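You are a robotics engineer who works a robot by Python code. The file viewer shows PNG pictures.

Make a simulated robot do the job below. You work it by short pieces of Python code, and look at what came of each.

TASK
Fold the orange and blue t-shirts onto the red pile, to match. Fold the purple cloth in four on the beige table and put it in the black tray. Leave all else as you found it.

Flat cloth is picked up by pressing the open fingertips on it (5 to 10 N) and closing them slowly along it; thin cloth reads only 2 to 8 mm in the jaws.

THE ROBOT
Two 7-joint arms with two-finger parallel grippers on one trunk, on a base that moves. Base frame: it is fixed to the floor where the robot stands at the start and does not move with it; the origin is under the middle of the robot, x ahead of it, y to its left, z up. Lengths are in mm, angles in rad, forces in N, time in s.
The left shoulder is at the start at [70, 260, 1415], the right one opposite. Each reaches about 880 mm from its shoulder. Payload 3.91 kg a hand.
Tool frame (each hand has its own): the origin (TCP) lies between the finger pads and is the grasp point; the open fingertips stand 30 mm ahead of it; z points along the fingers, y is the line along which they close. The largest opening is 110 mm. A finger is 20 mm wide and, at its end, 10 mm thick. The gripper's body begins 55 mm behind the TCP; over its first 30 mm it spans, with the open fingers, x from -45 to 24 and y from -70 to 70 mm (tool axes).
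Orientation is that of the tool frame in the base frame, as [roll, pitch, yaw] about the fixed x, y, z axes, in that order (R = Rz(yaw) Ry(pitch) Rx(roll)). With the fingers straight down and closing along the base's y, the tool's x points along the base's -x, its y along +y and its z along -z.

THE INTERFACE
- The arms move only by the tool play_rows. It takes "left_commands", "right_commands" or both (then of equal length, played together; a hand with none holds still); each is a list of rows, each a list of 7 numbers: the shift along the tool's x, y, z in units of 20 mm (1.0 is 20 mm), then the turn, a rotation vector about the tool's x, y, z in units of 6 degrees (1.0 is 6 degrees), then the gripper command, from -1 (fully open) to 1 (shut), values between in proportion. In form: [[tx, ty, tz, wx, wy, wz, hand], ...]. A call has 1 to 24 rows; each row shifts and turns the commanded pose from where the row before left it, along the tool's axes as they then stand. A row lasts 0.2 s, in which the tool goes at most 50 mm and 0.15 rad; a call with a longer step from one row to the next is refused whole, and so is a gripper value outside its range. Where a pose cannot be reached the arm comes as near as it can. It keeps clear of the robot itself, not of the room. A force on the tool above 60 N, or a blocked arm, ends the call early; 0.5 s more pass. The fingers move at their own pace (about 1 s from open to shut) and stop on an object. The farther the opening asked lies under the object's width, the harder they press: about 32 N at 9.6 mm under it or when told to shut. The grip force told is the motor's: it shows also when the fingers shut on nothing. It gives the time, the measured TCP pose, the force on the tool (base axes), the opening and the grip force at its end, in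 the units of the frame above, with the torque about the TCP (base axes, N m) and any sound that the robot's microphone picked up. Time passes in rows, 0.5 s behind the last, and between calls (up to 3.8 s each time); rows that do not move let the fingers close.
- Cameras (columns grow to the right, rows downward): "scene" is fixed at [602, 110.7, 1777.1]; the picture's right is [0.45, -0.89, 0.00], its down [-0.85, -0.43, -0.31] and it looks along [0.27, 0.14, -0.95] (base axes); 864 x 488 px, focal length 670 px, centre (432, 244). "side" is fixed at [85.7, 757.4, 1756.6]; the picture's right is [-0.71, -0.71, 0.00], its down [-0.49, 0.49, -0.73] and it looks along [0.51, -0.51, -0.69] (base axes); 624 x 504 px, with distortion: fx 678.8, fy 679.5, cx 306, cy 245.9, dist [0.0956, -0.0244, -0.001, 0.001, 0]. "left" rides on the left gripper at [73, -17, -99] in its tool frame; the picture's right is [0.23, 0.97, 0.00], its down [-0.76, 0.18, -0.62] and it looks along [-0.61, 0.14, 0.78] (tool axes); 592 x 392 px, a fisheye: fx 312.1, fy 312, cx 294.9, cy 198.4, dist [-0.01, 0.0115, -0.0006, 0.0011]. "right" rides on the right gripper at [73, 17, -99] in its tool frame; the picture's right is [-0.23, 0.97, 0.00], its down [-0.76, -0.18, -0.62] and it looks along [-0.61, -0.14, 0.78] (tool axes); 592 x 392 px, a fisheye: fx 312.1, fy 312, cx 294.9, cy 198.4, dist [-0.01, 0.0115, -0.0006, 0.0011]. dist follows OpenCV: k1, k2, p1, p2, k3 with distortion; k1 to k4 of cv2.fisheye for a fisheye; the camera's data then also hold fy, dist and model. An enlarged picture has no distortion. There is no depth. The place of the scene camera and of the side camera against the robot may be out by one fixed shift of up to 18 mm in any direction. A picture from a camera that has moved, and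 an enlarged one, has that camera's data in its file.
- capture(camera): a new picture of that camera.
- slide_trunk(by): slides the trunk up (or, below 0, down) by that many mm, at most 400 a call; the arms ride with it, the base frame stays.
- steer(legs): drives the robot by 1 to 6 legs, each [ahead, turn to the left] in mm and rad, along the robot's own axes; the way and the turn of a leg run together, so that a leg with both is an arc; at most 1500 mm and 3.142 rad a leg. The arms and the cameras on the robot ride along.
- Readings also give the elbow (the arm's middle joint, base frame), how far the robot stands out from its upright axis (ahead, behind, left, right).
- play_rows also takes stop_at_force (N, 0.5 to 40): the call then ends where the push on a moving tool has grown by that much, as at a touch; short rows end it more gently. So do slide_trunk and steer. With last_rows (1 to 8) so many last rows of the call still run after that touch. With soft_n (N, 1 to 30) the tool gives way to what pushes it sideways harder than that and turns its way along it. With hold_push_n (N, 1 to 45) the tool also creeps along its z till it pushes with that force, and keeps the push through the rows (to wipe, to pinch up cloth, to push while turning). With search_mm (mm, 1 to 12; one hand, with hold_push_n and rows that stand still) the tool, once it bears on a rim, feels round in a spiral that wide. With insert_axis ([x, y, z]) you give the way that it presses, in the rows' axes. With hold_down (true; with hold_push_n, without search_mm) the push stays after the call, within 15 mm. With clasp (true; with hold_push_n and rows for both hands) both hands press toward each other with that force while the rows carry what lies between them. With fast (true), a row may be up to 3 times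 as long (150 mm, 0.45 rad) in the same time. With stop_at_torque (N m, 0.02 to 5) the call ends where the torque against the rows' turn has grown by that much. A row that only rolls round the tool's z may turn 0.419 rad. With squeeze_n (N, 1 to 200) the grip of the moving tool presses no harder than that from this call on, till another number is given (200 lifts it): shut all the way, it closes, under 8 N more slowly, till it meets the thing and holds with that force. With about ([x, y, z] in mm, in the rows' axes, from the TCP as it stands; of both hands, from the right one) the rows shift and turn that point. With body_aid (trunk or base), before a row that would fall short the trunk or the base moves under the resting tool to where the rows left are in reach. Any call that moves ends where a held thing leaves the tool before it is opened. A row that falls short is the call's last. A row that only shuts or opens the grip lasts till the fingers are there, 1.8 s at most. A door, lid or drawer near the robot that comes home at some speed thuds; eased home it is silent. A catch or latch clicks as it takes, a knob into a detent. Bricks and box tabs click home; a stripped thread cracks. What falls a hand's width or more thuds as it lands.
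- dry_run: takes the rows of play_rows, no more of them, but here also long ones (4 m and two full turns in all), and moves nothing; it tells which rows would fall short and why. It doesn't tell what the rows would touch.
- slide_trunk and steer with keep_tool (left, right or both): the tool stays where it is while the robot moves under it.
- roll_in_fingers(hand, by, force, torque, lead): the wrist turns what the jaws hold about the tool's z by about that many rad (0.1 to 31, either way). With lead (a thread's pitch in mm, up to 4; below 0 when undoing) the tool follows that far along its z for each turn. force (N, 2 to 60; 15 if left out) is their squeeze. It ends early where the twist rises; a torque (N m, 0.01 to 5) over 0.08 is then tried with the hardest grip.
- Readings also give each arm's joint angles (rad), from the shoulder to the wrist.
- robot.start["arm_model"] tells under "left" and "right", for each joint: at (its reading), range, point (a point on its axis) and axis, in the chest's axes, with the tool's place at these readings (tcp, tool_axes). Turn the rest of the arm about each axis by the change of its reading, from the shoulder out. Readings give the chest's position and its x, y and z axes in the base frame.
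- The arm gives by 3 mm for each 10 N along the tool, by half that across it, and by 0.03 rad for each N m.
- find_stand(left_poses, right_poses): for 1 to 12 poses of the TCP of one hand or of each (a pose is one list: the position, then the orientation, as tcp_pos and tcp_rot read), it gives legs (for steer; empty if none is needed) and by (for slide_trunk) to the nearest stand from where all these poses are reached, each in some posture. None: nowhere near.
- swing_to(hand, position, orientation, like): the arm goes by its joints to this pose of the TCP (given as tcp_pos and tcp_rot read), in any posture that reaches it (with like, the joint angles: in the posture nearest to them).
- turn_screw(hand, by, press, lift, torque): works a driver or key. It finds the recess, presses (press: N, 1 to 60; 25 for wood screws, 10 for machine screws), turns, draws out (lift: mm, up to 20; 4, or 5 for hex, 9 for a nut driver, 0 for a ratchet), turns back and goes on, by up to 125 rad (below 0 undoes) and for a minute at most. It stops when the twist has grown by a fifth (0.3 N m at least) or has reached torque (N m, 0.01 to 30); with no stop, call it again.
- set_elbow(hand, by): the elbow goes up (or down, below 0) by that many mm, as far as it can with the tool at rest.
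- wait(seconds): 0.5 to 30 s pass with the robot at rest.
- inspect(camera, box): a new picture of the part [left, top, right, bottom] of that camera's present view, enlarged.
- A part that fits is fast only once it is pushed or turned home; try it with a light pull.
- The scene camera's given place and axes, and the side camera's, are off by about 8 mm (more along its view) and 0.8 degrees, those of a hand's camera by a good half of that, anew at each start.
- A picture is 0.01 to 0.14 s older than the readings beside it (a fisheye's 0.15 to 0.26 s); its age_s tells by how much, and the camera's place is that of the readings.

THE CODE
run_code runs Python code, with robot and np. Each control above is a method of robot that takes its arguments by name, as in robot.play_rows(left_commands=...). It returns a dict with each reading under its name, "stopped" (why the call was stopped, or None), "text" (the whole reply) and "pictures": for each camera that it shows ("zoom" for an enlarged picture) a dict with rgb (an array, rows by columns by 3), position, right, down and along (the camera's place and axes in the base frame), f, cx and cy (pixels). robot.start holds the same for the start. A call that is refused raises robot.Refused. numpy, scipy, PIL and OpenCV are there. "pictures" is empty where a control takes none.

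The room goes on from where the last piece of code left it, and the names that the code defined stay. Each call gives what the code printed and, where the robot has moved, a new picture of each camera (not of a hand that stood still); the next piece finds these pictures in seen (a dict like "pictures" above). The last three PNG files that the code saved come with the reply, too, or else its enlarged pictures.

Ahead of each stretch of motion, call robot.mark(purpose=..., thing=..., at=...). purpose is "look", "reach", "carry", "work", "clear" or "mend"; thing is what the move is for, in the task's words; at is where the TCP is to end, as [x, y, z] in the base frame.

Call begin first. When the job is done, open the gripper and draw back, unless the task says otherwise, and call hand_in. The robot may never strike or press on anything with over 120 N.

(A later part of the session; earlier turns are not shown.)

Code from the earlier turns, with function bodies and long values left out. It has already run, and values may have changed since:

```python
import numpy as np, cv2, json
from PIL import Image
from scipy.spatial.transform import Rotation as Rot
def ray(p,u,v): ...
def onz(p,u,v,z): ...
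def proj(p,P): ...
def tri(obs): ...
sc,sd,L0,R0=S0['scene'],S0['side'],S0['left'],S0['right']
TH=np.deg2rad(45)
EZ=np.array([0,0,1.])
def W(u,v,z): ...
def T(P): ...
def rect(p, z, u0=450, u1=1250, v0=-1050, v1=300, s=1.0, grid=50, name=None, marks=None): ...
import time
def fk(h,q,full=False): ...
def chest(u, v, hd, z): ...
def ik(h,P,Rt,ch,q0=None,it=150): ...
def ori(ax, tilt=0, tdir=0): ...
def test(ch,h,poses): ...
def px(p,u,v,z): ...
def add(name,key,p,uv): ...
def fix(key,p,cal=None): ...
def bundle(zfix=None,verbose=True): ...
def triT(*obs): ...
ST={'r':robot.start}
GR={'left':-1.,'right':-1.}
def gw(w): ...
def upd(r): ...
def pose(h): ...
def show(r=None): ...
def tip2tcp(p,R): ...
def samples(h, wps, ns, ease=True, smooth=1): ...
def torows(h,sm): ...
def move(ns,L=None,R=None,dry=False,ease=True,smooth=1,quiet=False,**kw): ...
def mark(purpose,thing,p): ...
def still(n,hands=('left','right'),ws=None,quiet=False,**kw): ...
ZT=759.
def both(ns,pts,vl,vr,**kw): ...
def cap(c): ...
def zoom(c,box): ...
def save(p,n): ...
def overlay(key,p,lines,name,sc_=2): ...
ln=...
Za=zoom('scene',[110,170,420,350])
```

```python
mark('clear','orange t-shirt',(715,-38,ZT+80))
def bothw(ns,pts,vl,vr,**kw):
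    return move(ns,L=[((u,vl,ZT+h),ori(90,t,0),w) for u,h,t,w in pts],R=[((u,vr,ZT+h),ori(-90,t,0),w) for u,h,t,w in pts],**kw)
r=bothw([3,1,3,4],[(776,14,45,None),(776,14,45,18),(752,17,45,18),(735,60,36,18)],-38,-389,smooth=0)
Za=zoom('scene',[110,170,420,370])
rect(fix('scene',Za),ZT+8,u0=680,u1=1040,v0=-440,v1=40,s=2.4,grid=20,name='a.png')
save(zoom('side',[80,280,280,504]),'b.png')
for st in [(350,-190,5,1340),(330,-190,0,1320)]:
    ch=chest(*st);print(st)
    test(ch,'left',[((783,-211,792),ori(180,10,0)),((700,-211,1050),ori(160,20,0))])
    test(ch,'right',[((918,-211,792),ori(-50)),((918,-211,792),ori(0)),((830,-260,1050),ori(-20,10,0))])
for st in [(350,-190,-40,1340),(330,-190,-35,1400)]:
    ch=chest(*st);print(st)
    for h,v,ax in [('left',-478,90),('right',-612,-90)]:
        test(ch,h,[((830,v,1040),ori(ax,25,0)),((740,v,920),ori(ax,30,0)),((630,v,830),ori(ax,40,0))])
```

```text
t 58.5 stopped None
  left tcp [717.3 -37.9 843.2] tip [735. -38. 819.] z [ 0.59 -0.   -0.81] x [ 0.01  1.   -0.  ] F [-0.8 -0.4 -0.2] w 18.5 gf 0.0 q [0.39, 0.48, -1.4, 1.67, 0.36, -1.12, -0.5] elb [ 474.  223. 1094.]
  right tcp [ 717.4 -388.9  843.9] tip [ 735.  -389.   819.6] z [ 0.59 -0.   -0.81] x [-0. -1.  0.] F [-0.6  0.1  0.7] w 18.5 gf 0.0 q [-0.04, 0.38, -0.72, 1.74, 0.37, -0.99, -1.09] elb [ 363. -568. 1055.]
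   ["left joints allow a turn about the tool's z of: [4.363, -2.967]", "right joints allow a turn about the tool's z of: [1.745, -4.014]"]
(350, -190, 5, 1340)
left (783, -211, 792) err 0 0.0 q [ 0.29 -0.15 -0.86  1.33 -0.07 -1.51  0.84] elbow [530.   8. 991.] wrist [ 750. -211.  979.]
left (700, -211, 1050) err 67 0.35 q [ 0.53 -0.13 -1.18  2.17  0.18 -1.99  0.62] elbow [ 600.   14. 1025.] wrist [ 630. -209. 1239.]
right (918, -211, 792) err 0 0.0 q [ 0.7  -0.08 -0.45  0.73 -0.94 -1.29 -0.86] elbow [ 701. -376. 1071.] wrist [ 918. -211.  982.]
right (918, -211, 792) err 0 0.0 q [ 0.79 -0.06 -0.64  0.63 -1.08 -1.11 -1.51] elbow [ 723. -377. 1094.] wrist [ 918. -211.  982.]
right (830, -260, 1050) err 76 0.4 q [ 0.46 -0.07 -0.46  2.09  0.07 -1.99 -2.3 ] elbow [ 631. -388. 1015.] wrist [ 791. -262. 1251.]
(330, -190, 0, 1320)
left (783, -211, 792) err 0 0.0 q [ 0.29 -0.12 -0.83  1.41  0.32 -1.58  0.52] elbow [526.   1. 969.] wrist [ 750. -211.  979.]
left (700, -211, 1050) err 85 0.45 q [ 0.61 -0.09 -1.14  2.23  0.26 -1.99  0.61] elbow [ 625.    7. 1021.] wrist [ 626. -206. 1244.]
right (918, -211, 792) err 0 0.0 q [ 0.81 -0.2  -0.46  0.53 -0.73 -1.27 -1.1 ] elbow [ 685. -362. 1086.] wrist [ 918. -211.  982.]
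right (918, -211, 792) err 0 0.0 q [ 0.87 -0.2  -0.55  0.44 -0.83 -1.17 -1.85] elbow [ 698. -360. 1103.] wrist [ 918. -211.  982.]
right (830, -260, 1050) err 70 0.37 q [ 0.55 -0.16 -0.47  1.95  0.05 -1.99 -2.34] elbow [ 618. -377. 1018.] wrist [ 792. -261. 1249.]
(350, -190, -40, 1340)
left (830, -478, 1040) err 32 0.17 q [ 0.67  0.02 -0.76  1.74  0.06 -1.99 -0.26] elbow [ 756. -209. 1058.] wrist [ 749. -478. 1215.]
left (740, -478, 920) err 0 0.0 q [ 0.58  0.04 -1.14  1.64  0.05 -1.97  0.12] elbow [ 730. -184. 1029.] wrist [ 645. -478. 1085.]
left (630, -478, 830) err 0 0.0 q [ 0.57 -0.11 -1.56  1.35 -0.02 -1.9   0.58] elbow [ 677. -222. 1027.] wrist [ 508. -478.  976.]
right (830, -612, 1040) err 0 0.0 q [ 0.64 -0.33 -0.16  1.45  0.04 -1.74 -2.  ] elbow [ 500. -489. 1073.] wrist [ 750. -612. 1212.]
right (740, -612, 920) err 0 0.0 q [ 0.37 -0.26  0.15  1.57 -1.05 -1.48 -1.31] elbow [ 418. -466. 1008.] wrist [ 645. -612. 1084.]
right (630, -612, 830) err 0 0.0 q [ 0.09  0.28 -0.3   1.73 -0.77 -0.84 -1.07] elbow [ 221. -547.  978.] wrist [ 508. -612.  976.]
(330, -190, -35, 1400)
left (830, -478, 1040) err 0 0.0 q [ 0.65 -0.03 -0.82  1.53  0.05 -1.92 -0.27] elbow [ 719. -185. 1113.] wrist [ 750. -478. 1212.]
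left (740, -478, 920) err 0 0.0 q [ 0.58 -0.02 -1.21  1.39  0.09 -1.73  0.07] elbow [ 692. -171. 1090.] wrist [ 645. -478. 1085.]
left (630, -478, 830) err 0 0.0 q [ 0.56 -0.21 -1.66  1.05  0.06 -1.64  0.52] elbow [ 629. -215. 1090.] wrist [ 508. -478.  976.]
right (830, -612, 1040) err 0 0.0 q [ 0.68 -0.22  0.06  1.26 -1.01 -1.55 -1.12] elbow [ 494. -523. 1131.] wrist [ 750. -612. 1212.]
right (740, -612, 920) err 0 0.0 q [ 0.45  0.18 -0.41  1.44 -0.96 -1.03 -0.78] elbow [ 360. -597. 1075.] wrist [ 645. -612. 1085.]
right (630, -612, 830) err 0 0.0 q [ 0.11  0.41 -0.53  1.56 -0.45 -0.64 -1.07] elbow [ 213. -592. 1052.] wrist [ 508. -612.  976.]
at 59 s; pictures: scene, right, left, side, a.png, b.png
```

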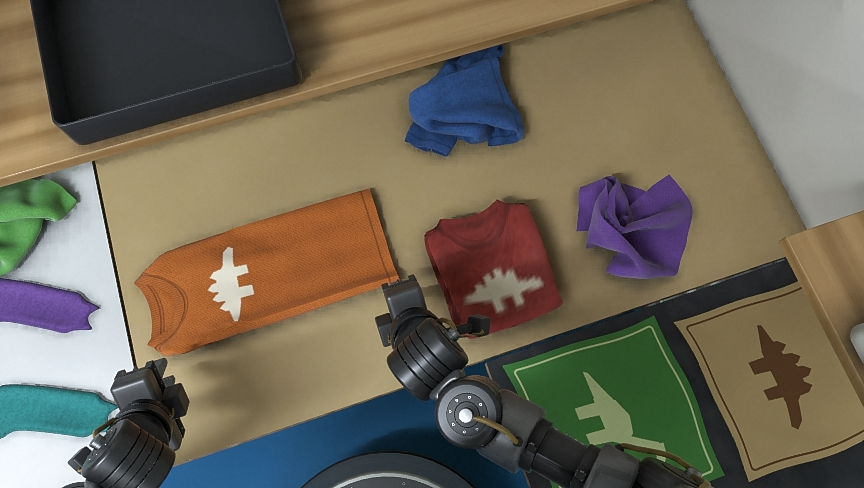

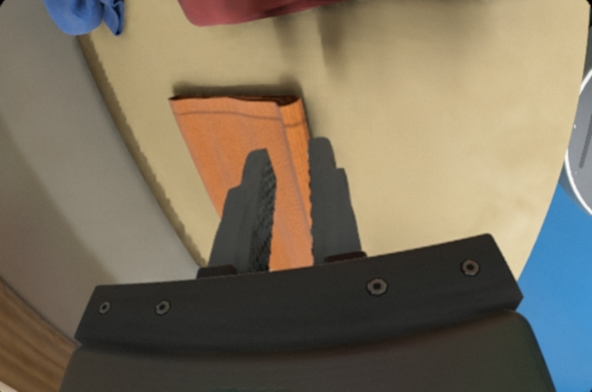

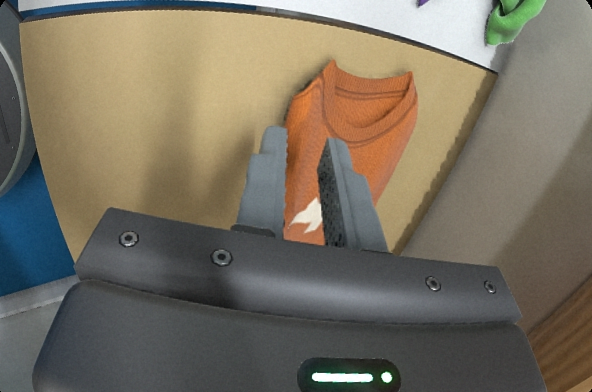

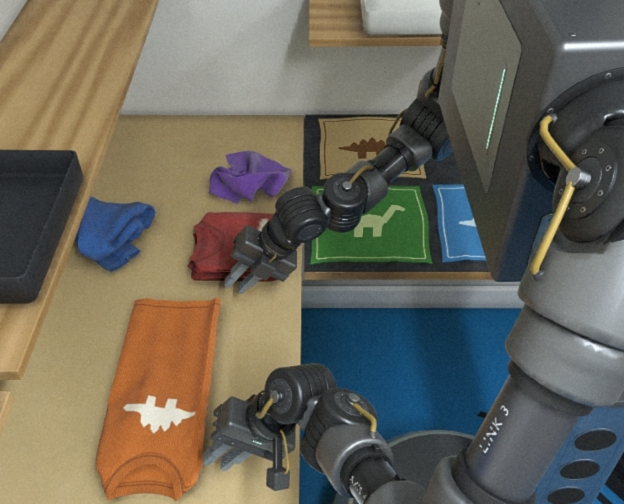

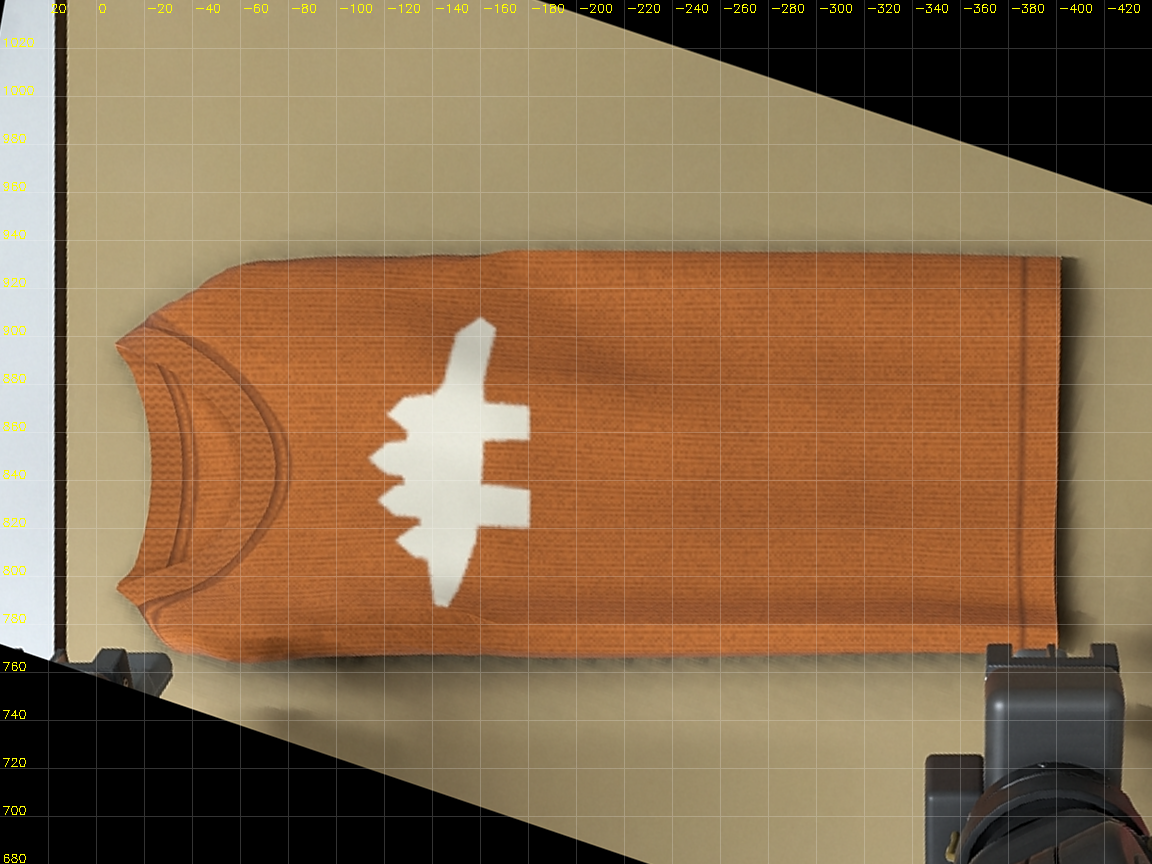

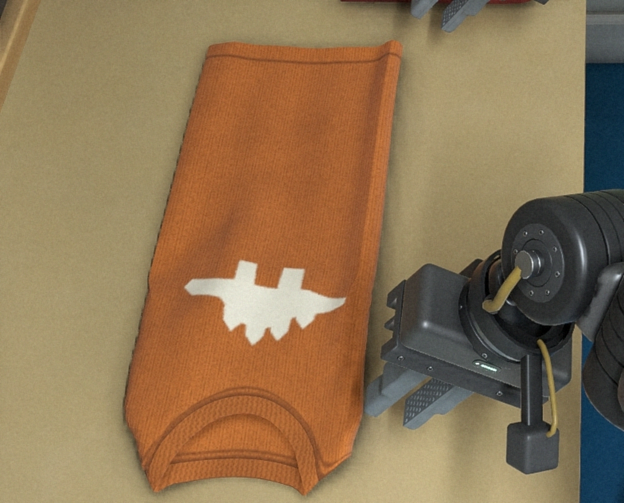

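```python
def curchest():
    r=ST['r'];a=np.array(r['chest axes']);return np.array(r['chest position'],float),Rot.from_euler('z',np.arctan2(a[0][1],a[0][0])).as_matrix()
def stance():
    c,R=curchest();t=T(c);return (round(t[0],1),round(t[1],1),round(np.rad2deg(np.arctan2(R[1,0],R[0,0])-TH),1),round(t[2],1))
def drychain(items,verbose=True):
    # items: (stance or None, Lpose or None, Rpose or None); pose=(tip, R)
    c,Rc=curchest();sm={'left':[],'right':[]};last={h:pose(h) for h in sm}
    for st,Lp,Rp in items:
        c2,R2=(c,Rc) if st is None else chest(*st)
        M=Rc@R2.T
        for h,pp in(('left',Lp),('right',Rp)):
            if pp is not None: last[h]=(c+M@(tip2tcp(*pp)-c2),M@pp[1])
            sm[h].append((last[h][0],last[h][1],GR[h]))
    r=robot.dry_run(left_commands=torows('left',sm['left']),right_commands=torows('right',sm['right']))
    if verbose: print(r['text'])
    return r
def pair(u,v,h,ang,d,tl=(0,0),tr=(0,0)):
    # ang: table-angle from the left pinch to the right one
    e=np.array([np.cos(np.deg2rad(ang)),np.sin(np.deg2rad(ang))])*d/2
    return ((u-e[0],v-e[1],ZT+h),ori(ang+180,*tl)),((u+e[0],v+e[1],ZT+h),ori(ang,*tr))
print(stance())
o,d=ray(fix('side',sd),497,280);o=T(o);d=T(d)
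for vv in(-20,-50,-80): print((o+d*(vv-o[1])/d[1]).round())
for S1,S2 in [((380,-200,8,1390),(380,-200,-35,1390)),((400,-215,10,1415),(400,-215,-35,1415)),((360,-200,12,1380),(360,-200,-33,1380))]:
    print(S1,S2)
    drychain([(S1,((740,-100,ZT+90),ori(135,20,0)),((850,-340,ZT+90),ori(-45,15,0))),
      (S1,*pair(851,-211,50,0,132,(10,0))),(S1,*pair(851,-211,8,0,132,(10,0))),
      (S1,*pair(820,-220,120,-15,132,(18,0),(10,10))),(S1,*pair(800,-230,235,-35,132,(28,10),(22,20))),
      (S2,*pair(800,-520,240,-80,132,(28,-10),(28,0))),(S2,*pair(850,-545,225,-90,132,(28,0),(28,0))),(S2,*pair(740,-545,130,-90,132,(32,0),(32,0))),(S2,*pair(650,-545,58,-90,132,(40,0),(40,0)))])
```

```text
(np.float64(275.1), np.float64(-189.6), np.float64(1.3), np.float64(1414.9))
[ 398.  -20. 1228.]
[ 386.  -50. 1196.]
[ 374.  -80. 1164.]
(380, -200, 8, 1390) (380, -200, -35, 1390)
left hand would fall short: row 5, 6, 7, 8, 9 (row 5: joint 6 at its end (1 is at the shoulder); short by 15.0 mm and 0.052 rad; no clear posture reaches the last pose from here; it does with the tool turned by [-0.035, -0.192, -0.175] rad about the base axes; with body_aid the robot looks for a place from which the rows are in reach)
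(400, -215, 10, 1415) (400, -215, -35, 1415)
left hand would fall short: row 6, 7, 8, 9 (row 6: the arm would meet the robot's body; short by 49.0 mm and 0.087 rad; no clear posture reaches the last pose from here; it does with the base -100.0 mm ahead and 0.0 to the left and the trunk moved by -150.0; it does with the tool turned by [-0.035, -0.192, -0.175] rad about the base axes; with body_aid the robot looks for a place from which the rows are in reach)
(360, -200, 12, 1380) (360, -200, -33, 1380)
left hand would fall short: row 5, 6, 9 (row 5: joint 5, 7 at its end (1 is at the shoulder); short by 72.0 mm and 0.262 rad; the last pose is in reach with the trunk moved by -50.0 mm; with body_aid the robot looks for a place from which the rows are in reach)
at 59 s; pictures: scene, side
```

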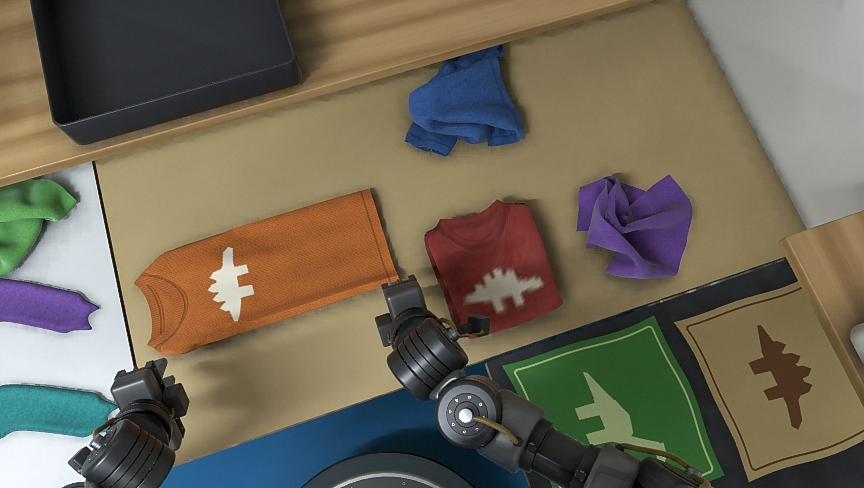

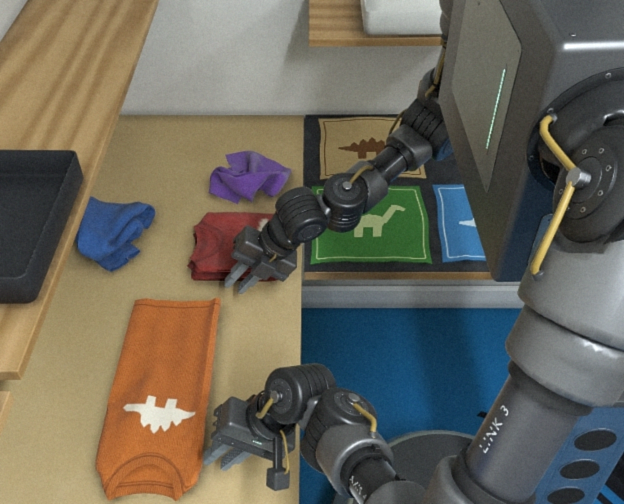

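```python
def pair(u,v,h,ang,d,t=0,il=0,ir=0):
    # t: tilt about the ridge (fingers toward the side left of L->R); il, ir: lean of each hand's fingers toward the other hand
    e=np.array([np.cos(np.deg2rad(ang)),np.sin(np.deg2rad(ang))])*d/2
    b=TH+np.deg2rad(ang+90);dd=np.array([np.cos(b),np.sin(b),0]);Rt=Rot.from_rotvec(np.cross(-EZ,dd)*np.deg2rad(t)).as_matrix()
    return ((u-e[0],v-e[1],ZT+h),Rt@ori(ang+180,il,ang)),((u+e[0],v+e[1],ZT+h),Rt@ori(ang,ir,ang+180))
def turned(S1,S2,u,v):
    a=np.deg2rad(S2[2]-S1[2]);d=np.array([u-S1[0],v-S1[1]])
    return S2[0]+d[0]*np.cos(a)-d[1]*np.sin(a),S2[1]+d[0]*np.sin(a)+d[1]*np.cos(a)
t0=time.time()
for u1,v1,h1,z1,h2,z2 in [(330,-190,5,1340,-32,1415),(310,-190,8,1320,-30,1420),(350,-200,8,1370,-30,1370),(350,-200,8,1370,-38,1370),(360,-200,10,1400,-35,1400)]:
  for il in (12,20):
    S1=(u1,v1,h1,z1);S1b=(u1,v1,h1,z2);S2=(u1,v1,h2,z2)
    ua,va=turned(S2,S1,835,-545);aa=-90+h1-h2
    print(S1,S2,il,(round(ua),round(va)),end=' ')
    r=drychain([(S1,((740,-100,ZT+90),ori(135,20,0)),((850,-340,ZT+90),ori(-45,15,0))),
      (S1,*pair(851,-211,50,0,132,0,il)),(S1,*pair(851,-211,8,0,132,0,il)),
      (S1,*pair(805,-205,110,-15,132,5,il)),(S1b,*pair(805,-200,235,aa,132,20,il)),
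      (S2,*pair(850,-545,225,-90,132,25,il)),(S2,*pair(740,-545,130,-90,132,30,il)),(S2,*pair(650,-545,58,-90,132,38,il))],False)
    print(r['text'][:170])
print(time.time()-t0)
```

```text
(330, -190, 5, 1340) (330, -190, -32, 1415) 12 (947, -170) left hand would fall short: row 8 (row 8: the arm would meet the robot's body; short by 25.0 mm and 0.035 rad; another posture of the arm reaches the last pose; with body
(330, -190, 5, 1340) (330, -190, -32, 1415) 20 (947, -170) every row is in reach
(310, -190, 8, 1320) (310, -190, -30, 1420) 12 (942, -147) left hand would fall short: row 8 (row 8: the arm would meet the robot's body; short by 10.0 mm and 0.017 rad; another posture of the arm reaches the last pose; with body
(310, -190, 8, 1320) (310, -190, -30, 1420) 20 (942, -147) every row is in reach
(350, -200, 8, 1370) (350, -200, -30, 1370) 12 (945, -173) left hand would fall short: row 8 (row 8: the arm would meet the robot's body; short by 68.0 mm and 0.087 rad; another posture of the arm reaches the last pose; with body
(350, -200, 8, 1370) (350, -200, -30, 1370) 20 (945, -173) left hand would fall short: row 8 (row 8: the arm would meet the robot's body; short by 10.0 mm and 0.017 rad; another posture of the arm reaches the last pose; with body
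(350, -200, 8, 1370) (350, -200, -38, 1370) 12 (935, -91) left hand would fall short: row 8 (row 8: the arm would meet the robot's body; short by 47.0 mm and 0.07 rad; another posture of the arm reaches the last pose; with body_
(350, -200, 8, 1370) (350, -200, -38, 1370) 20 (935, -91) left hand would fall short: row 5, 6, 7 (row 5: the arm would meet the robot's body; short by 32.0 mm and 0.14 rad; another posture of the arm reaches the last pose; with
(360, -200, 10, 1400) (360, -200, -35, 1400) 12 (940, -108) left hand would fall short: row 8 (row 8: the arm would meet the robot's body; short by 56.0 mm and 0.07 rad; another posture of the arm reaches the last pose; with body_
(360, -200, 10, 1400) (360, -200, -35, 1400) 20 (940, -108) every row is in reach
10.533096551895142
at 59 s; pictures: scene, side
```

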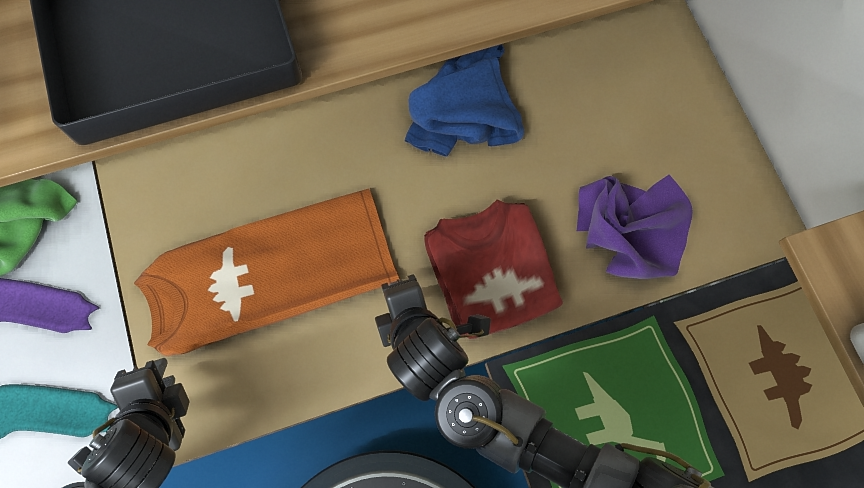

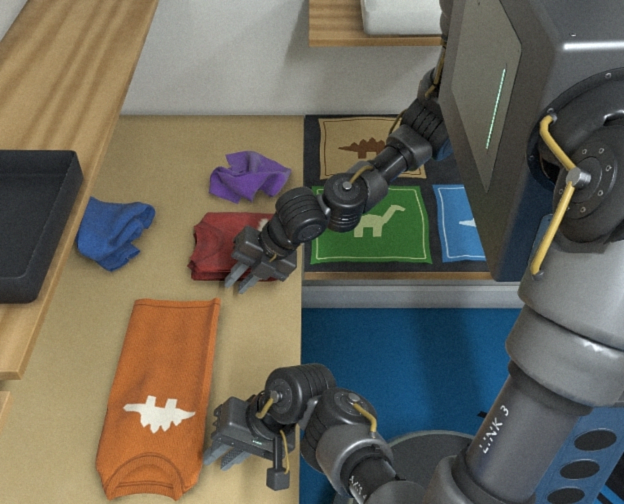

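```python
for u1,v1,h1,z1,h2 in [(360,-182,10,1415,-35),(370,-183,7,1415,-35),(350,-184,8,1380,-33),(350,-184,8,1380,-37)]:
  for il,ir in ((20,0),(24,0),(20,5)):
    S1=(u1,v1,h1,z1);S2=(u1,v1,h2,z1)
    aa=-90+h1-h2;ub,vb=turned(S1,S2,810,-200)
    print(S1,S2,il,ir,(round(ub),round(vb)),end=' ')
    r=drychain([(S1,((740,-100,ZT+90),ori(135,20,0)),((850,-340,ZT+90),ori(-45,15,0))),
      (S1,*pair(851,-211,50,0,132,0,il,ir)),(S1,*pair(851,-211,8,0,132,0,il,ir)),
      (S1,*pair(810,-205,110,-15,132,5,il,ir)),(S1,*pair(810,-200,235,aa,132,20,il,ir)),
      (S2,*pair(850,-545,225,-90,132,25,il,ir)),(S2,*pair(740,-545,130,-90,132,30,il,ir)),(S2,*pair(650,-545,58,-90,132,38,il,ir))],False)
    print(r['text'][:140])
```

```text
(360, -182, 10, 1415) (360, -182, -35, 1415) 20 0 (665, -513) every row is in reach
(360, -182, 10, 1415) (360, -182, -35, 1415) 24 0 (665, -513) every row is in reach
(360, -182, 10, 1415) (360, -182, -35, 1415) 20 5 (665, -513) every row is in reach
(370, -183, 7, 1415) (370, -183, -35, 1415) 20 0 (686, -490) every row is in reach
(370, -183, 7, 1415) (370, -183, -35, 1415) 24 0 (686, -490) every row is in reach
(370, -183, 7, 1415) (370, -183, -35, 1415) 20 5 (686, -490) every row is in reach
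(350, -184, 8, 1380) (350, -184, -33, 1380) 20 0 (687, -498) every row is in reach
(350, -184, 8, 1380) (350, -184, -33, 1380) 24 0 (687, -498) every row is in reach
(350, -184, 8, 1380) (350, -184, -33, 1380) 20 5 (687, -498) every row is in reach
(350, -184, 8, 1380) (350, -184, -37, 1380) 20 0 (664, -521) every row is in reach
(350, -184, 8, 1380) (350, -184, -37, 1380) 24 0 (664, -521) every row is in reach
(350, -184, 8, 1380) (350, -184, -37, 1380) 20 5 (664, -521) every row is in reach
at 59 s; pictures: scene, side
```

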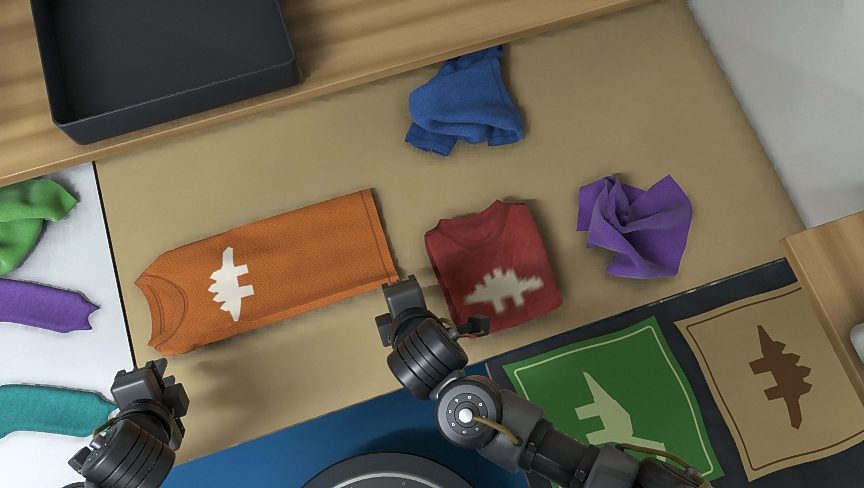

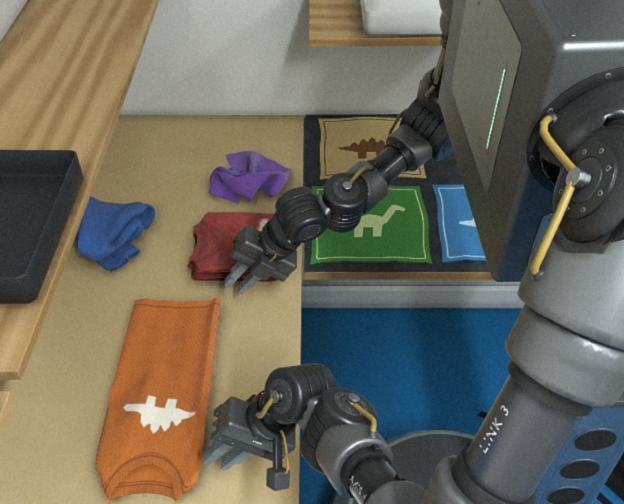

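```python
mark('reach','orange t-shirt',(917,-211,ZT+38))
r=upd(robot.steer(legs=[[90,0.134]]));print(stance(),r['stopped'])
Lp,Rp=pair(852,-211,24,0,130,0,20,0)
Lw=[((770,-150,ZT+55),ori(165,22,0),56),(Lp[0],Lp[1],56)]
Rw=[((875,-240,ZT+48),ori(-18,9,0),56),(Rp[0],Rp[1],56)]
d=move([13,5],L=Lw,R=Rw,dry=True)
if 'every row' in d['text']: r=move([13,5],L=Lw,R=Rw)
```

```text
(np.float64(364.6), np.float64(-182.2), np.float64(9.0), np.float64(1415.0)) None
left max step 16.4 0.099
right max step 13.9 0.099
every row is in reach
t 65.1 stopped None
  left tcp [ 777.6 -210.6  810.8] tip [ 787.8 -210.7  782.6] z [ 0.34 -0.   -0.94] x [-0.94  0.   -0.34] F [ 0.1  0.1 -0.2] w 56.3 gf 0.0 q [0.35, -0.11, -1.22, 1.18, 0.04, -1.23, 1.04] elb [ 541.   37. 1068.]
  right tcp [ 918.7 -210.6  812.4] tip [ 918.6 -210.7  782.4] z [-0. -0. -1.] x [ 1. -0. -0.] F [-0.6 -0.2  1.4] w 55.4 gf 0.0 q [0.62, 0.0, -0.51, 0.75, -0.84, -1.18, -1.76] elb [ 712. -377. 1121.]
   ["left joints allow a turn about the tool's z of: [3.665, 0.0]", "right joints allow a turn about the tool's z of: [2.618, -2.793]"]
at 65 s; pictures: scene, right, left, side
```

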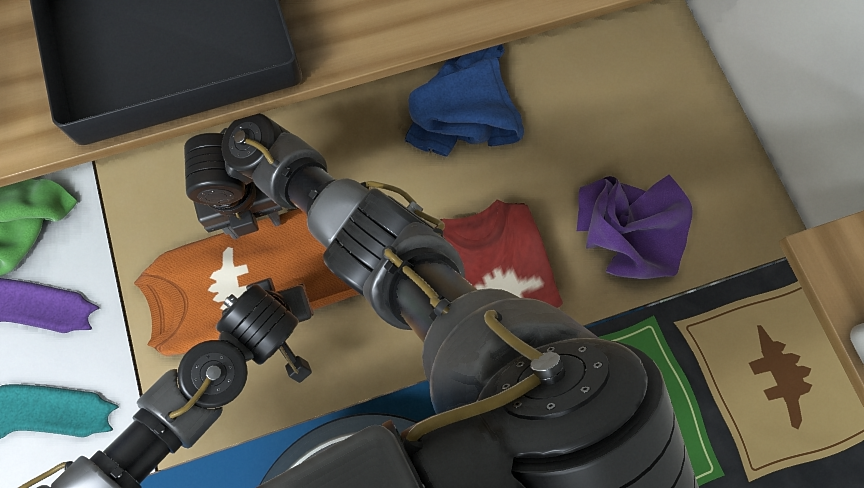

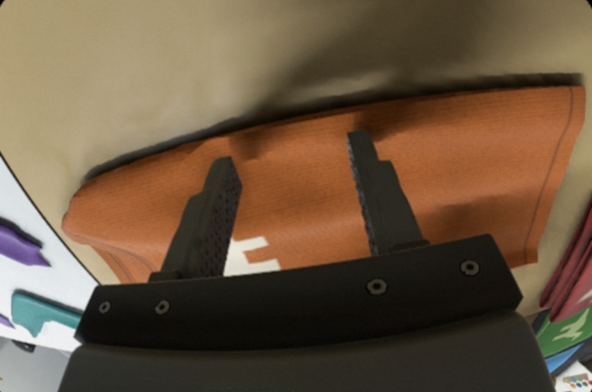

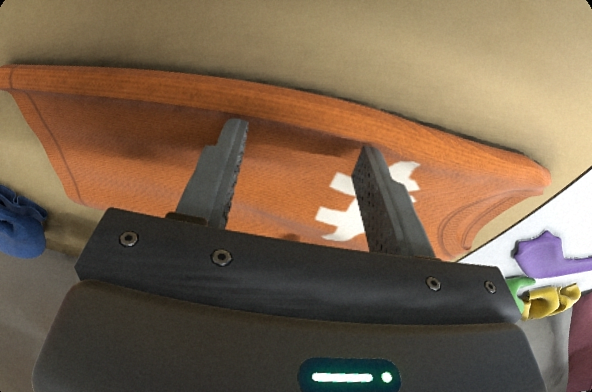

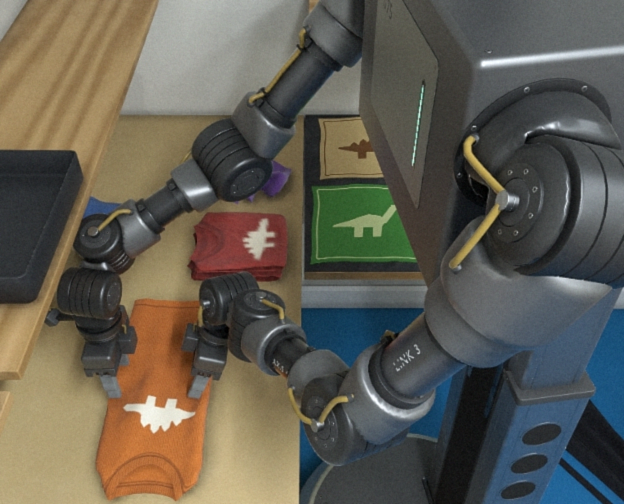

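```python
def pinch(hands,w0,n=12,push=8,pre=5):
    a={}
    for h in hands:
        w=w0[h] if isinstance(w0,dict) else w0
        rows=[[0,0,0,0,0,0,GR[h]]]*pre
        rows+=[[0.004*(-1)**k,0,0,0,0,0,gw(x)] for k,x in enumerate(np.linspace(w,0,n+1)[1:])]
        rows+=[[0,0,0,0,0,0,1.0]]*2
        a[h+'_commands']=rows;GR[h]=1.0
    r=upd(robot.play_rows(**a,hold_push_n=push));show(r);return r
Lp,Rp=pair(852,-211,13,0,130,0,20,0)
r=move(3,L=[((786,-211,ZT+15),Lp[1],None)],R=[((918,-211,ZT+12),Rp[1],None)],smooth=0)
r=pinch(('left','right'),56,n=13,pre=7)
save(zoom('right',[170,40,410,260]),'a.png');save(zoom('left',[180,40,420,260]),'b.png')
```

```text
t 66.0 stopped None
  left tcp [ 775.6 -210.3  802.3] tip [ 785.8 -210.3  774.1] z [ 0.34 -0.   -0.94] x [-0.94 -0.   -0.34] F [ 0.1 -0.2  0.2] w 56.3 gf 0.1 q [0.36, -0.11, -1.25, 1.14, 0.01, -1.2, 1.09] elb [ 544.   37. 1070.]
  right tcp [ 917.1 -210.9  800.6] tip [ 917.1 -210.7  770.6] z [ 0.    0.01 -1.  ] x [ 1. -0.  0.] F [-0.2 -0.1  1.3] w 55.4 gf 0.0 q [0.62, 0.0, -0.54, 0.7, -0.79, -1.12, -1.79] elb [ 712. -375. 1122.]
   ["left joints allow a turn about the tool's z of: [3.491, 0.0]", "right joints allow a turn about the tool's z of: [2.443, -2.793]"]
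t 92.8 stopped None
  left tcp [ 779.4 -212.3  795.4] tip [ 789.8 -212.4  767.2] z [ 0.35 -0.   -0.94] x [-0.94 -0.01 -0.35] F [-0.6 -0.9  7.9] w 7.8 gf 8.6 q [0.36, -0.13, -1.25, 1.09, 0.02, -1.16, 1.09] elb [ 547.   30. 1072.]
  right tcp [ 918.2 -210.6  793.4] tip [ 918.2 -210.4  763.4] z [ 0.    0.01 -1.  ] x [ 1. -0.  0.] F [-0.9 -0.5  8.1] w 5.0 gf 23.0 q [0.64, -0.0, -0.57, 0.64, -0.75, -1.08, -1.82] elb [ 716. -371. 1126.]
   ["left joints allow a turn about the tool's z of: [3.491, 0.0]", "right joints allow a turn about the tool's z of: [2.443, -2.793]"]
at 93 s; pictures: scene, right, left, side, a.png, b.png
```

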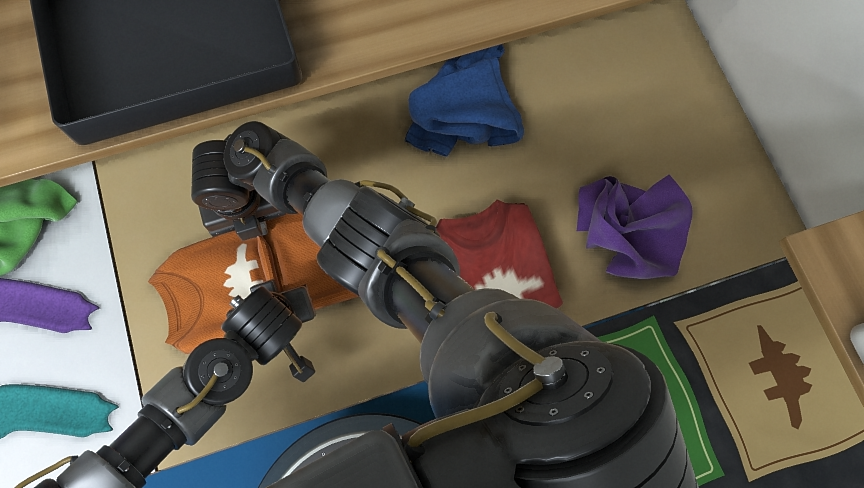

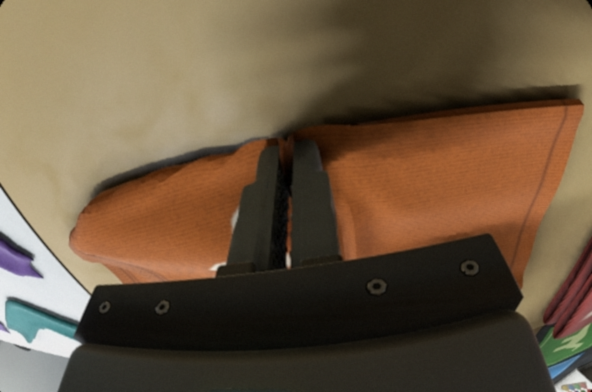

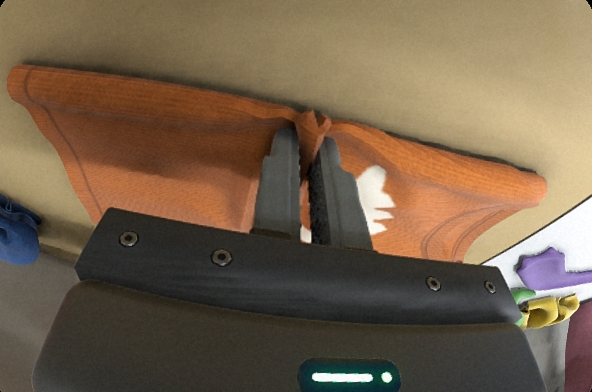

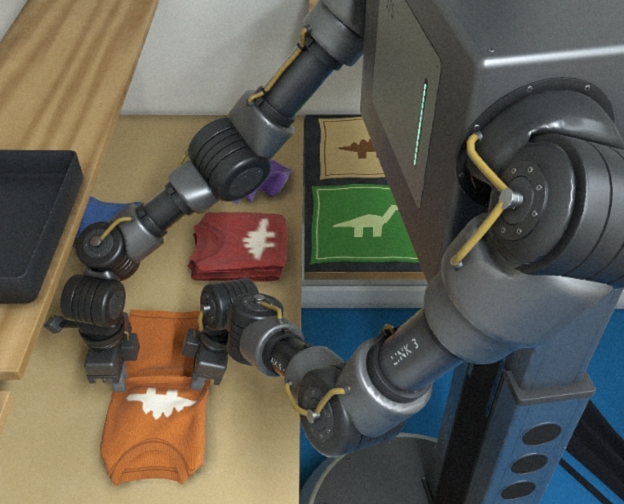

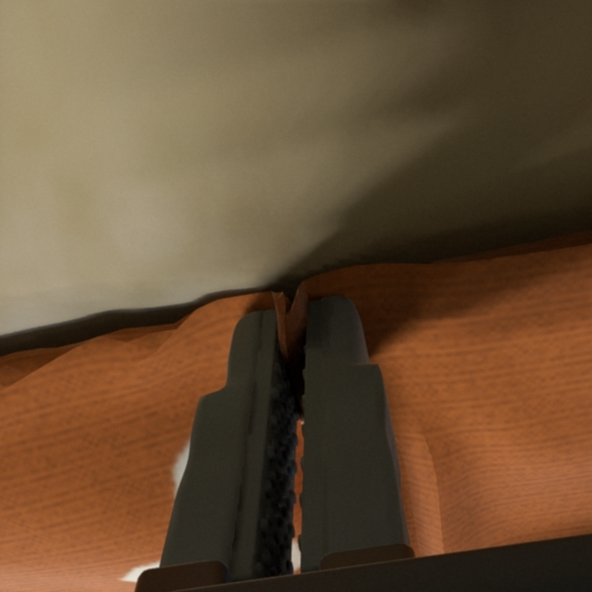

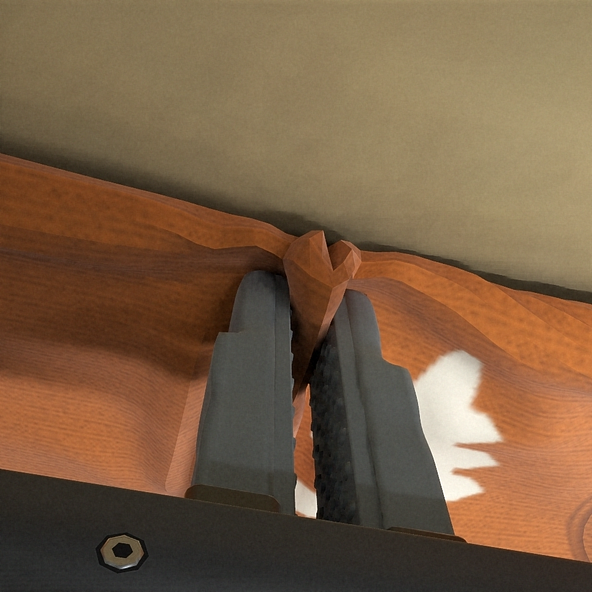

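```python
show()
def tipT(h):
    p,R=pose(h);return T(p+30*R[:,2])
def axis_rot(ang,deg):
    b=TH+np.deg2rad(ang);dd=np.array([np.cos(b),np.sin(b),0]);return Rot.from_rotvec(np.cross(-EZ,dd)*np.deg2rad(deg)).as_matrix()
def setref(ang):
    global REF
    pl,Rl=pose('left');pr,Rr=pose('right');tl=pl+30*Rl[:,2];tr=pr+30*Rr[:,2];c=(tl+tr)/2
    REF=dict(ang=ang,L=(tl-c,Rl),R=(tr-c,Rr))
def rigid(u,v,h,ang,t=0,lean=0,w=None):
    M=axis_rot(ang+90,t)@axis_rot(ang,lean)@Rot.from_euler('z',np.deg2rad(ang-REF['ang'])).as_matrix()
    c=W(u,v,ZT+h)
    return [(tuple(T(c+M@REF[k][0])),M@REF[k][1],w) for k in 'LR']
def rmove(ns,pts,**kw):
    ps=[rigid(*p) for p in pts]
    return move(ns,L=[p[0] for p in ps],R=[p[1] for p in ps],**kw)
def clearance(h,wps,ns):
    q=np.array(ST['r'][h+'_joint angles']);ch=curchest();out=[]
    for p,R,g in samples(h,wps,ns):
        q,ep,er,pts=ik(h,p,R,ch,q,it=40)
        def sd_(P,rad):
            t=T(P);return np.hypot(max(0,935-t[0]),max(0,1085-t[2],t[2]-1155))-rad
        body=[p+R@np.array([x,y,z]) for x in(-45,24) for y in(-70,70) for z in(-55,-120)]
        out.append(min([sd_(pts[5],62),sd_(pts[4],62),sd_(pts[3],70),sd_(p+R@np.array([73,0,-99]),38)]+[sd_(b,0) for b in body]))
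    return np.round(out)
setref(0)
pts=[(830,-211,45,-8,0,7),(806,-208,130,-25,8,7),(806,-200,238,-46,20,0)];ns=[5,6,8]
print(clearance('right',[rigid(*p)[1] for p in pts],ns))
d=rmove(ns,pts,dry=True)
```

```text
t 92.8 stopped None
  left tcp [ 779.4 -212.3  795.4] tip [ 789.8 -212.4  767.2] z [ 0.35 -0.   -0.94] x [-0.94 -0.01 -0.35] F [-0.6 -0.9  7.9] w 7.8 gf 8.6 q [0.36, -0.13, -1.25, 1.09, 0.02, -1.16, 1.09] elb [ 547.   30. 1072.]
  right tcp [ 918.2 -210.6  793.4] tip [ 918.2 -210.4  763.4] z [ 0.    0.01 -1.  ] x [ 1. -0.  0.] F [-0.9 -0.5  8.1] w 5.0 gf 23.0 q [0.64, -0.0, -0.57, 0.64, -0.75, -1.08, -1.82] elb [ 716. -371. 1126.]
   ["left joints allow a turn about the tool's z of: [3.491, 0.0]", "right joints allow a turn about the tool's z of: [2.443, -2.793]"]
[ 6.  4.  4.  7. 13. 20. 24. 27. 33. 33. 23. 15.  9.  7.  9. 14. 19. 24.
 27.]
left max step 16.3 0.057
right max step 15.4 0.057
every row is in reach
at 93 s; pictures: scene, side
```

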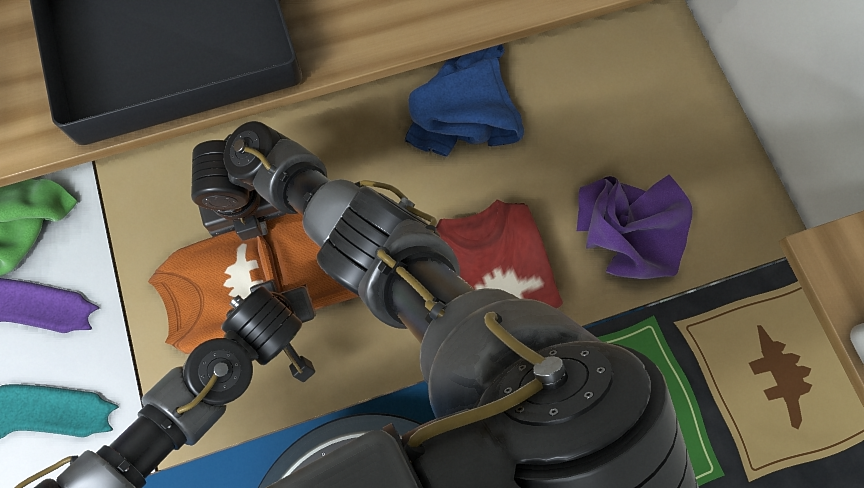

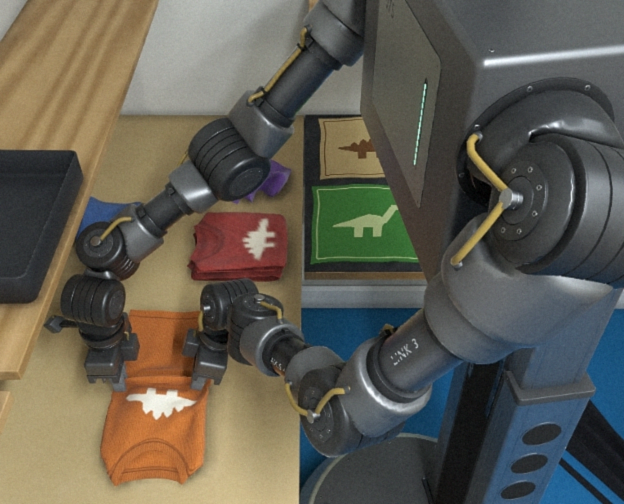

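```python
pts=[(828,-211,40,-9,0,9),(796,-208,130,-33,10,7),(800,-200,238,-46,20,0)];ns=[5,7,7]
cl=clearance('right',[rigid(*p)[1] for p in pts],ns);print(cl)
d=rmove(ns,pts,dry=True)
if 'every row' in d['text'] and cl[4:].min()>12:
    mark('work','orange t-shirt',(835,-255,ZT+266))
    r=rmove(ns,pts)
    save(zoom('side',[60,230,330,470]),'a.png')
```

```text
[ 7.  6.  9. 15. 23. 28. 37. 40. 45. 47. 41. 36. 30. 25. 23. 25. 29. 31.
 33.]
left max step 18.6 0.065
right max step 15.9 0.065
every row is in reach
t 94.1 stopped stopped in row 1 (right hand): the arm was blocked (forearm on something outside); the commanded pose is now the measured one
  left tcp [ 778.6 -212.8  796.5] tip [ 789.  -212.7  768.3] z [ 0.35  0.   -0.94] x [-0.94 -0.01 -0.35] F [-0.3 -0.1  2.1] w 7.6 gf 7.6 q [0.36, -0.13, -1.24, 1.1, 0.02, -1.18, 1.08] elb [ 546.   31. 1070.]
  right tcp [ 905.7 -212.3  792.7] tip [ 905.  -212.4  762.7] z [-0.02 -0.   -1.  ] x [ 1.    0.   -0.02] F [-0.9 -0.1 19.3] w 5.0 gf 23.0 q [0.76, 0.02, -0.93, 0.54, -0.98, -0.8, -1.42] elb [ 746. -366. 1153.]
   ["left joints allow a turn about the tool's z of: [3.491, 0.0]", "right joints allow a turn about the tool's z of: [3.84, -2.793]", 'the right forearm leant on something, up to 98 N', 'hardest press of base, trunk or arm so far: 82 N', 'stops so far: 1', 'stopped in row 1 (right hand): the arm was blocked (forearm on something outside); the commanded pose is now the measured one']
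at 94 s; hardest press of base, trunk or arm so far: 82 N; pictures: scene, right, side, a.png
```

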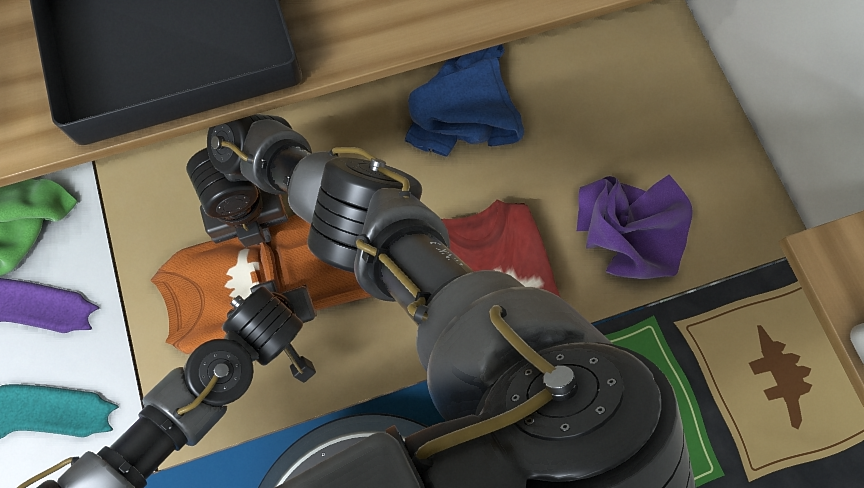

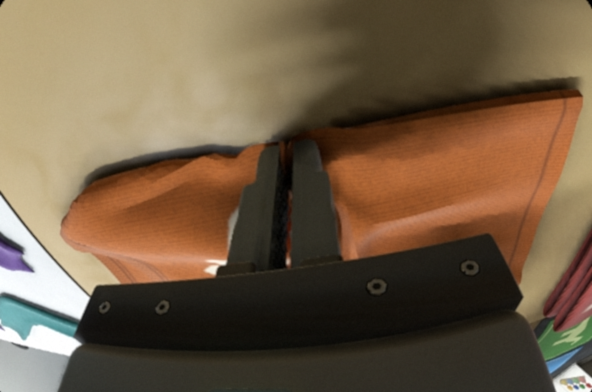

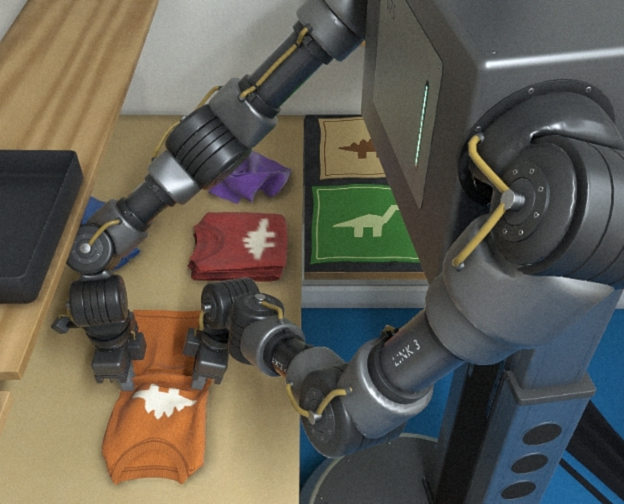

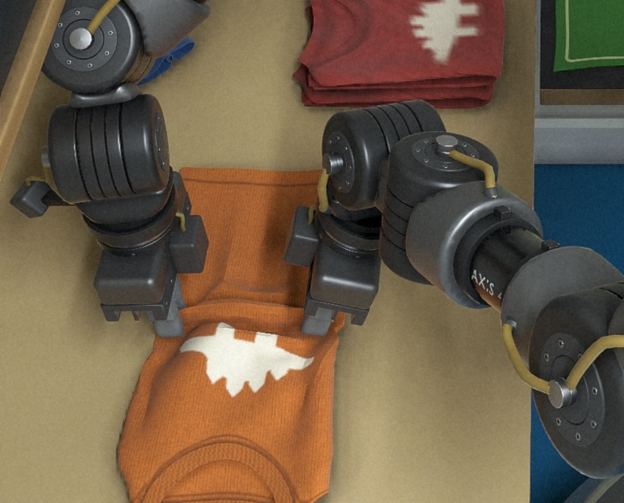

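```python
def joints(h,q=None):
    c,Rc=curchest();q=ST['r'][h+'_joint angles'] if q is None else q
    p,R,pts,axs=fk(h,q,True);return np.array([T(x) for x in pts@Rc.T+c]),np.array([T(a) for a in axs@Rc.T])
for q in ([0.64,-0.0,-0.57,0.64,-0.75,-1.08,-1.82],None):
    P,A=joints('right',q);print('elbow',P[3].round(),'j5',P[4].round(),'axis',A[4].round(2),'j6',P[5].round())
print(ST['r']['text'])
save(zoom('scene',[150,70,370,250]),'a.png');save(zoom('side',[30,170,190,330]),'b.png')
```

```text
elbow [ 715. -373. 1125.] j5 [ 901. -281. 1018.] axis [-0.11 -0.46 -0.88] j6 [ 918. -215.  982.]
elbow [ 742. -367. 1153.] j5 [ 919. -268. 1035.] axis [ 0.09 -0.69 -0.72] j6 [ 909. -213.  981.]
time: 94.1
left_tcp_pos: [701.0, 400.1, 796.5]
left_tcp_rot: [-3.141, 0.353, -2.349]
left_contact_force: [-0.1, -0.3, 2.1]
left_moment: [-0.05, 0.03, 0.0]
left_gripper_width: 7.6
left_gripper_force: 7.6
left_joint angles: [0.365, -0.131, -1.244, 1.096, 0.021, -1.176, 1.084]
left_elbow: [364.0, 408.0, 1070.0]
right_tcp_pos: [790.6, 490.3, 792.7]
right_tcp_rot: [3.14, 0.024, 0.787]
right_contact_force: [-0.6, -0.7, 19.3]
right_moment: [-0.01, -0.03, 0.06]
right_gripper_width: 5.0
right_gripper_force: 23.0
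right_joint angles: [0.764, 0.017, -0.927, 0.539, -0.977, -0.799, -1.422]
right_elbow: [786.1, 269.0, 1153.0]
left joints allow a turn about the tool's z of: [3.491, 0.0]
right joints allow a turn about the tool's z of: [3.84, -2.793]
the right forearm leant on something, up to 98 N
trunk travel left (down, up): [-923.0, 17.0]
robot x, y, heading: [386.3, 130.8, 0.947]
stands out: [630.0, 280.0, 320.0, 330.0]
chest position: [386.1, 127.6, 1413.3]
chest axes: [[0.5865, 0.81, 0.0022], [-0.81, 0.5865, 0.0006], [-0.0008, -0.0022, 1.0]]
hardest press of base, trunk or arm so far: 82 N
stops so far: 1
stopped in row 1 (right hand): the arm was blocked (forearm on something outside); the commanded pose is now the measured one
at 94 s; hardest press of base, trunk or arm so far: 82 N; pictures: a.png, b.png
```

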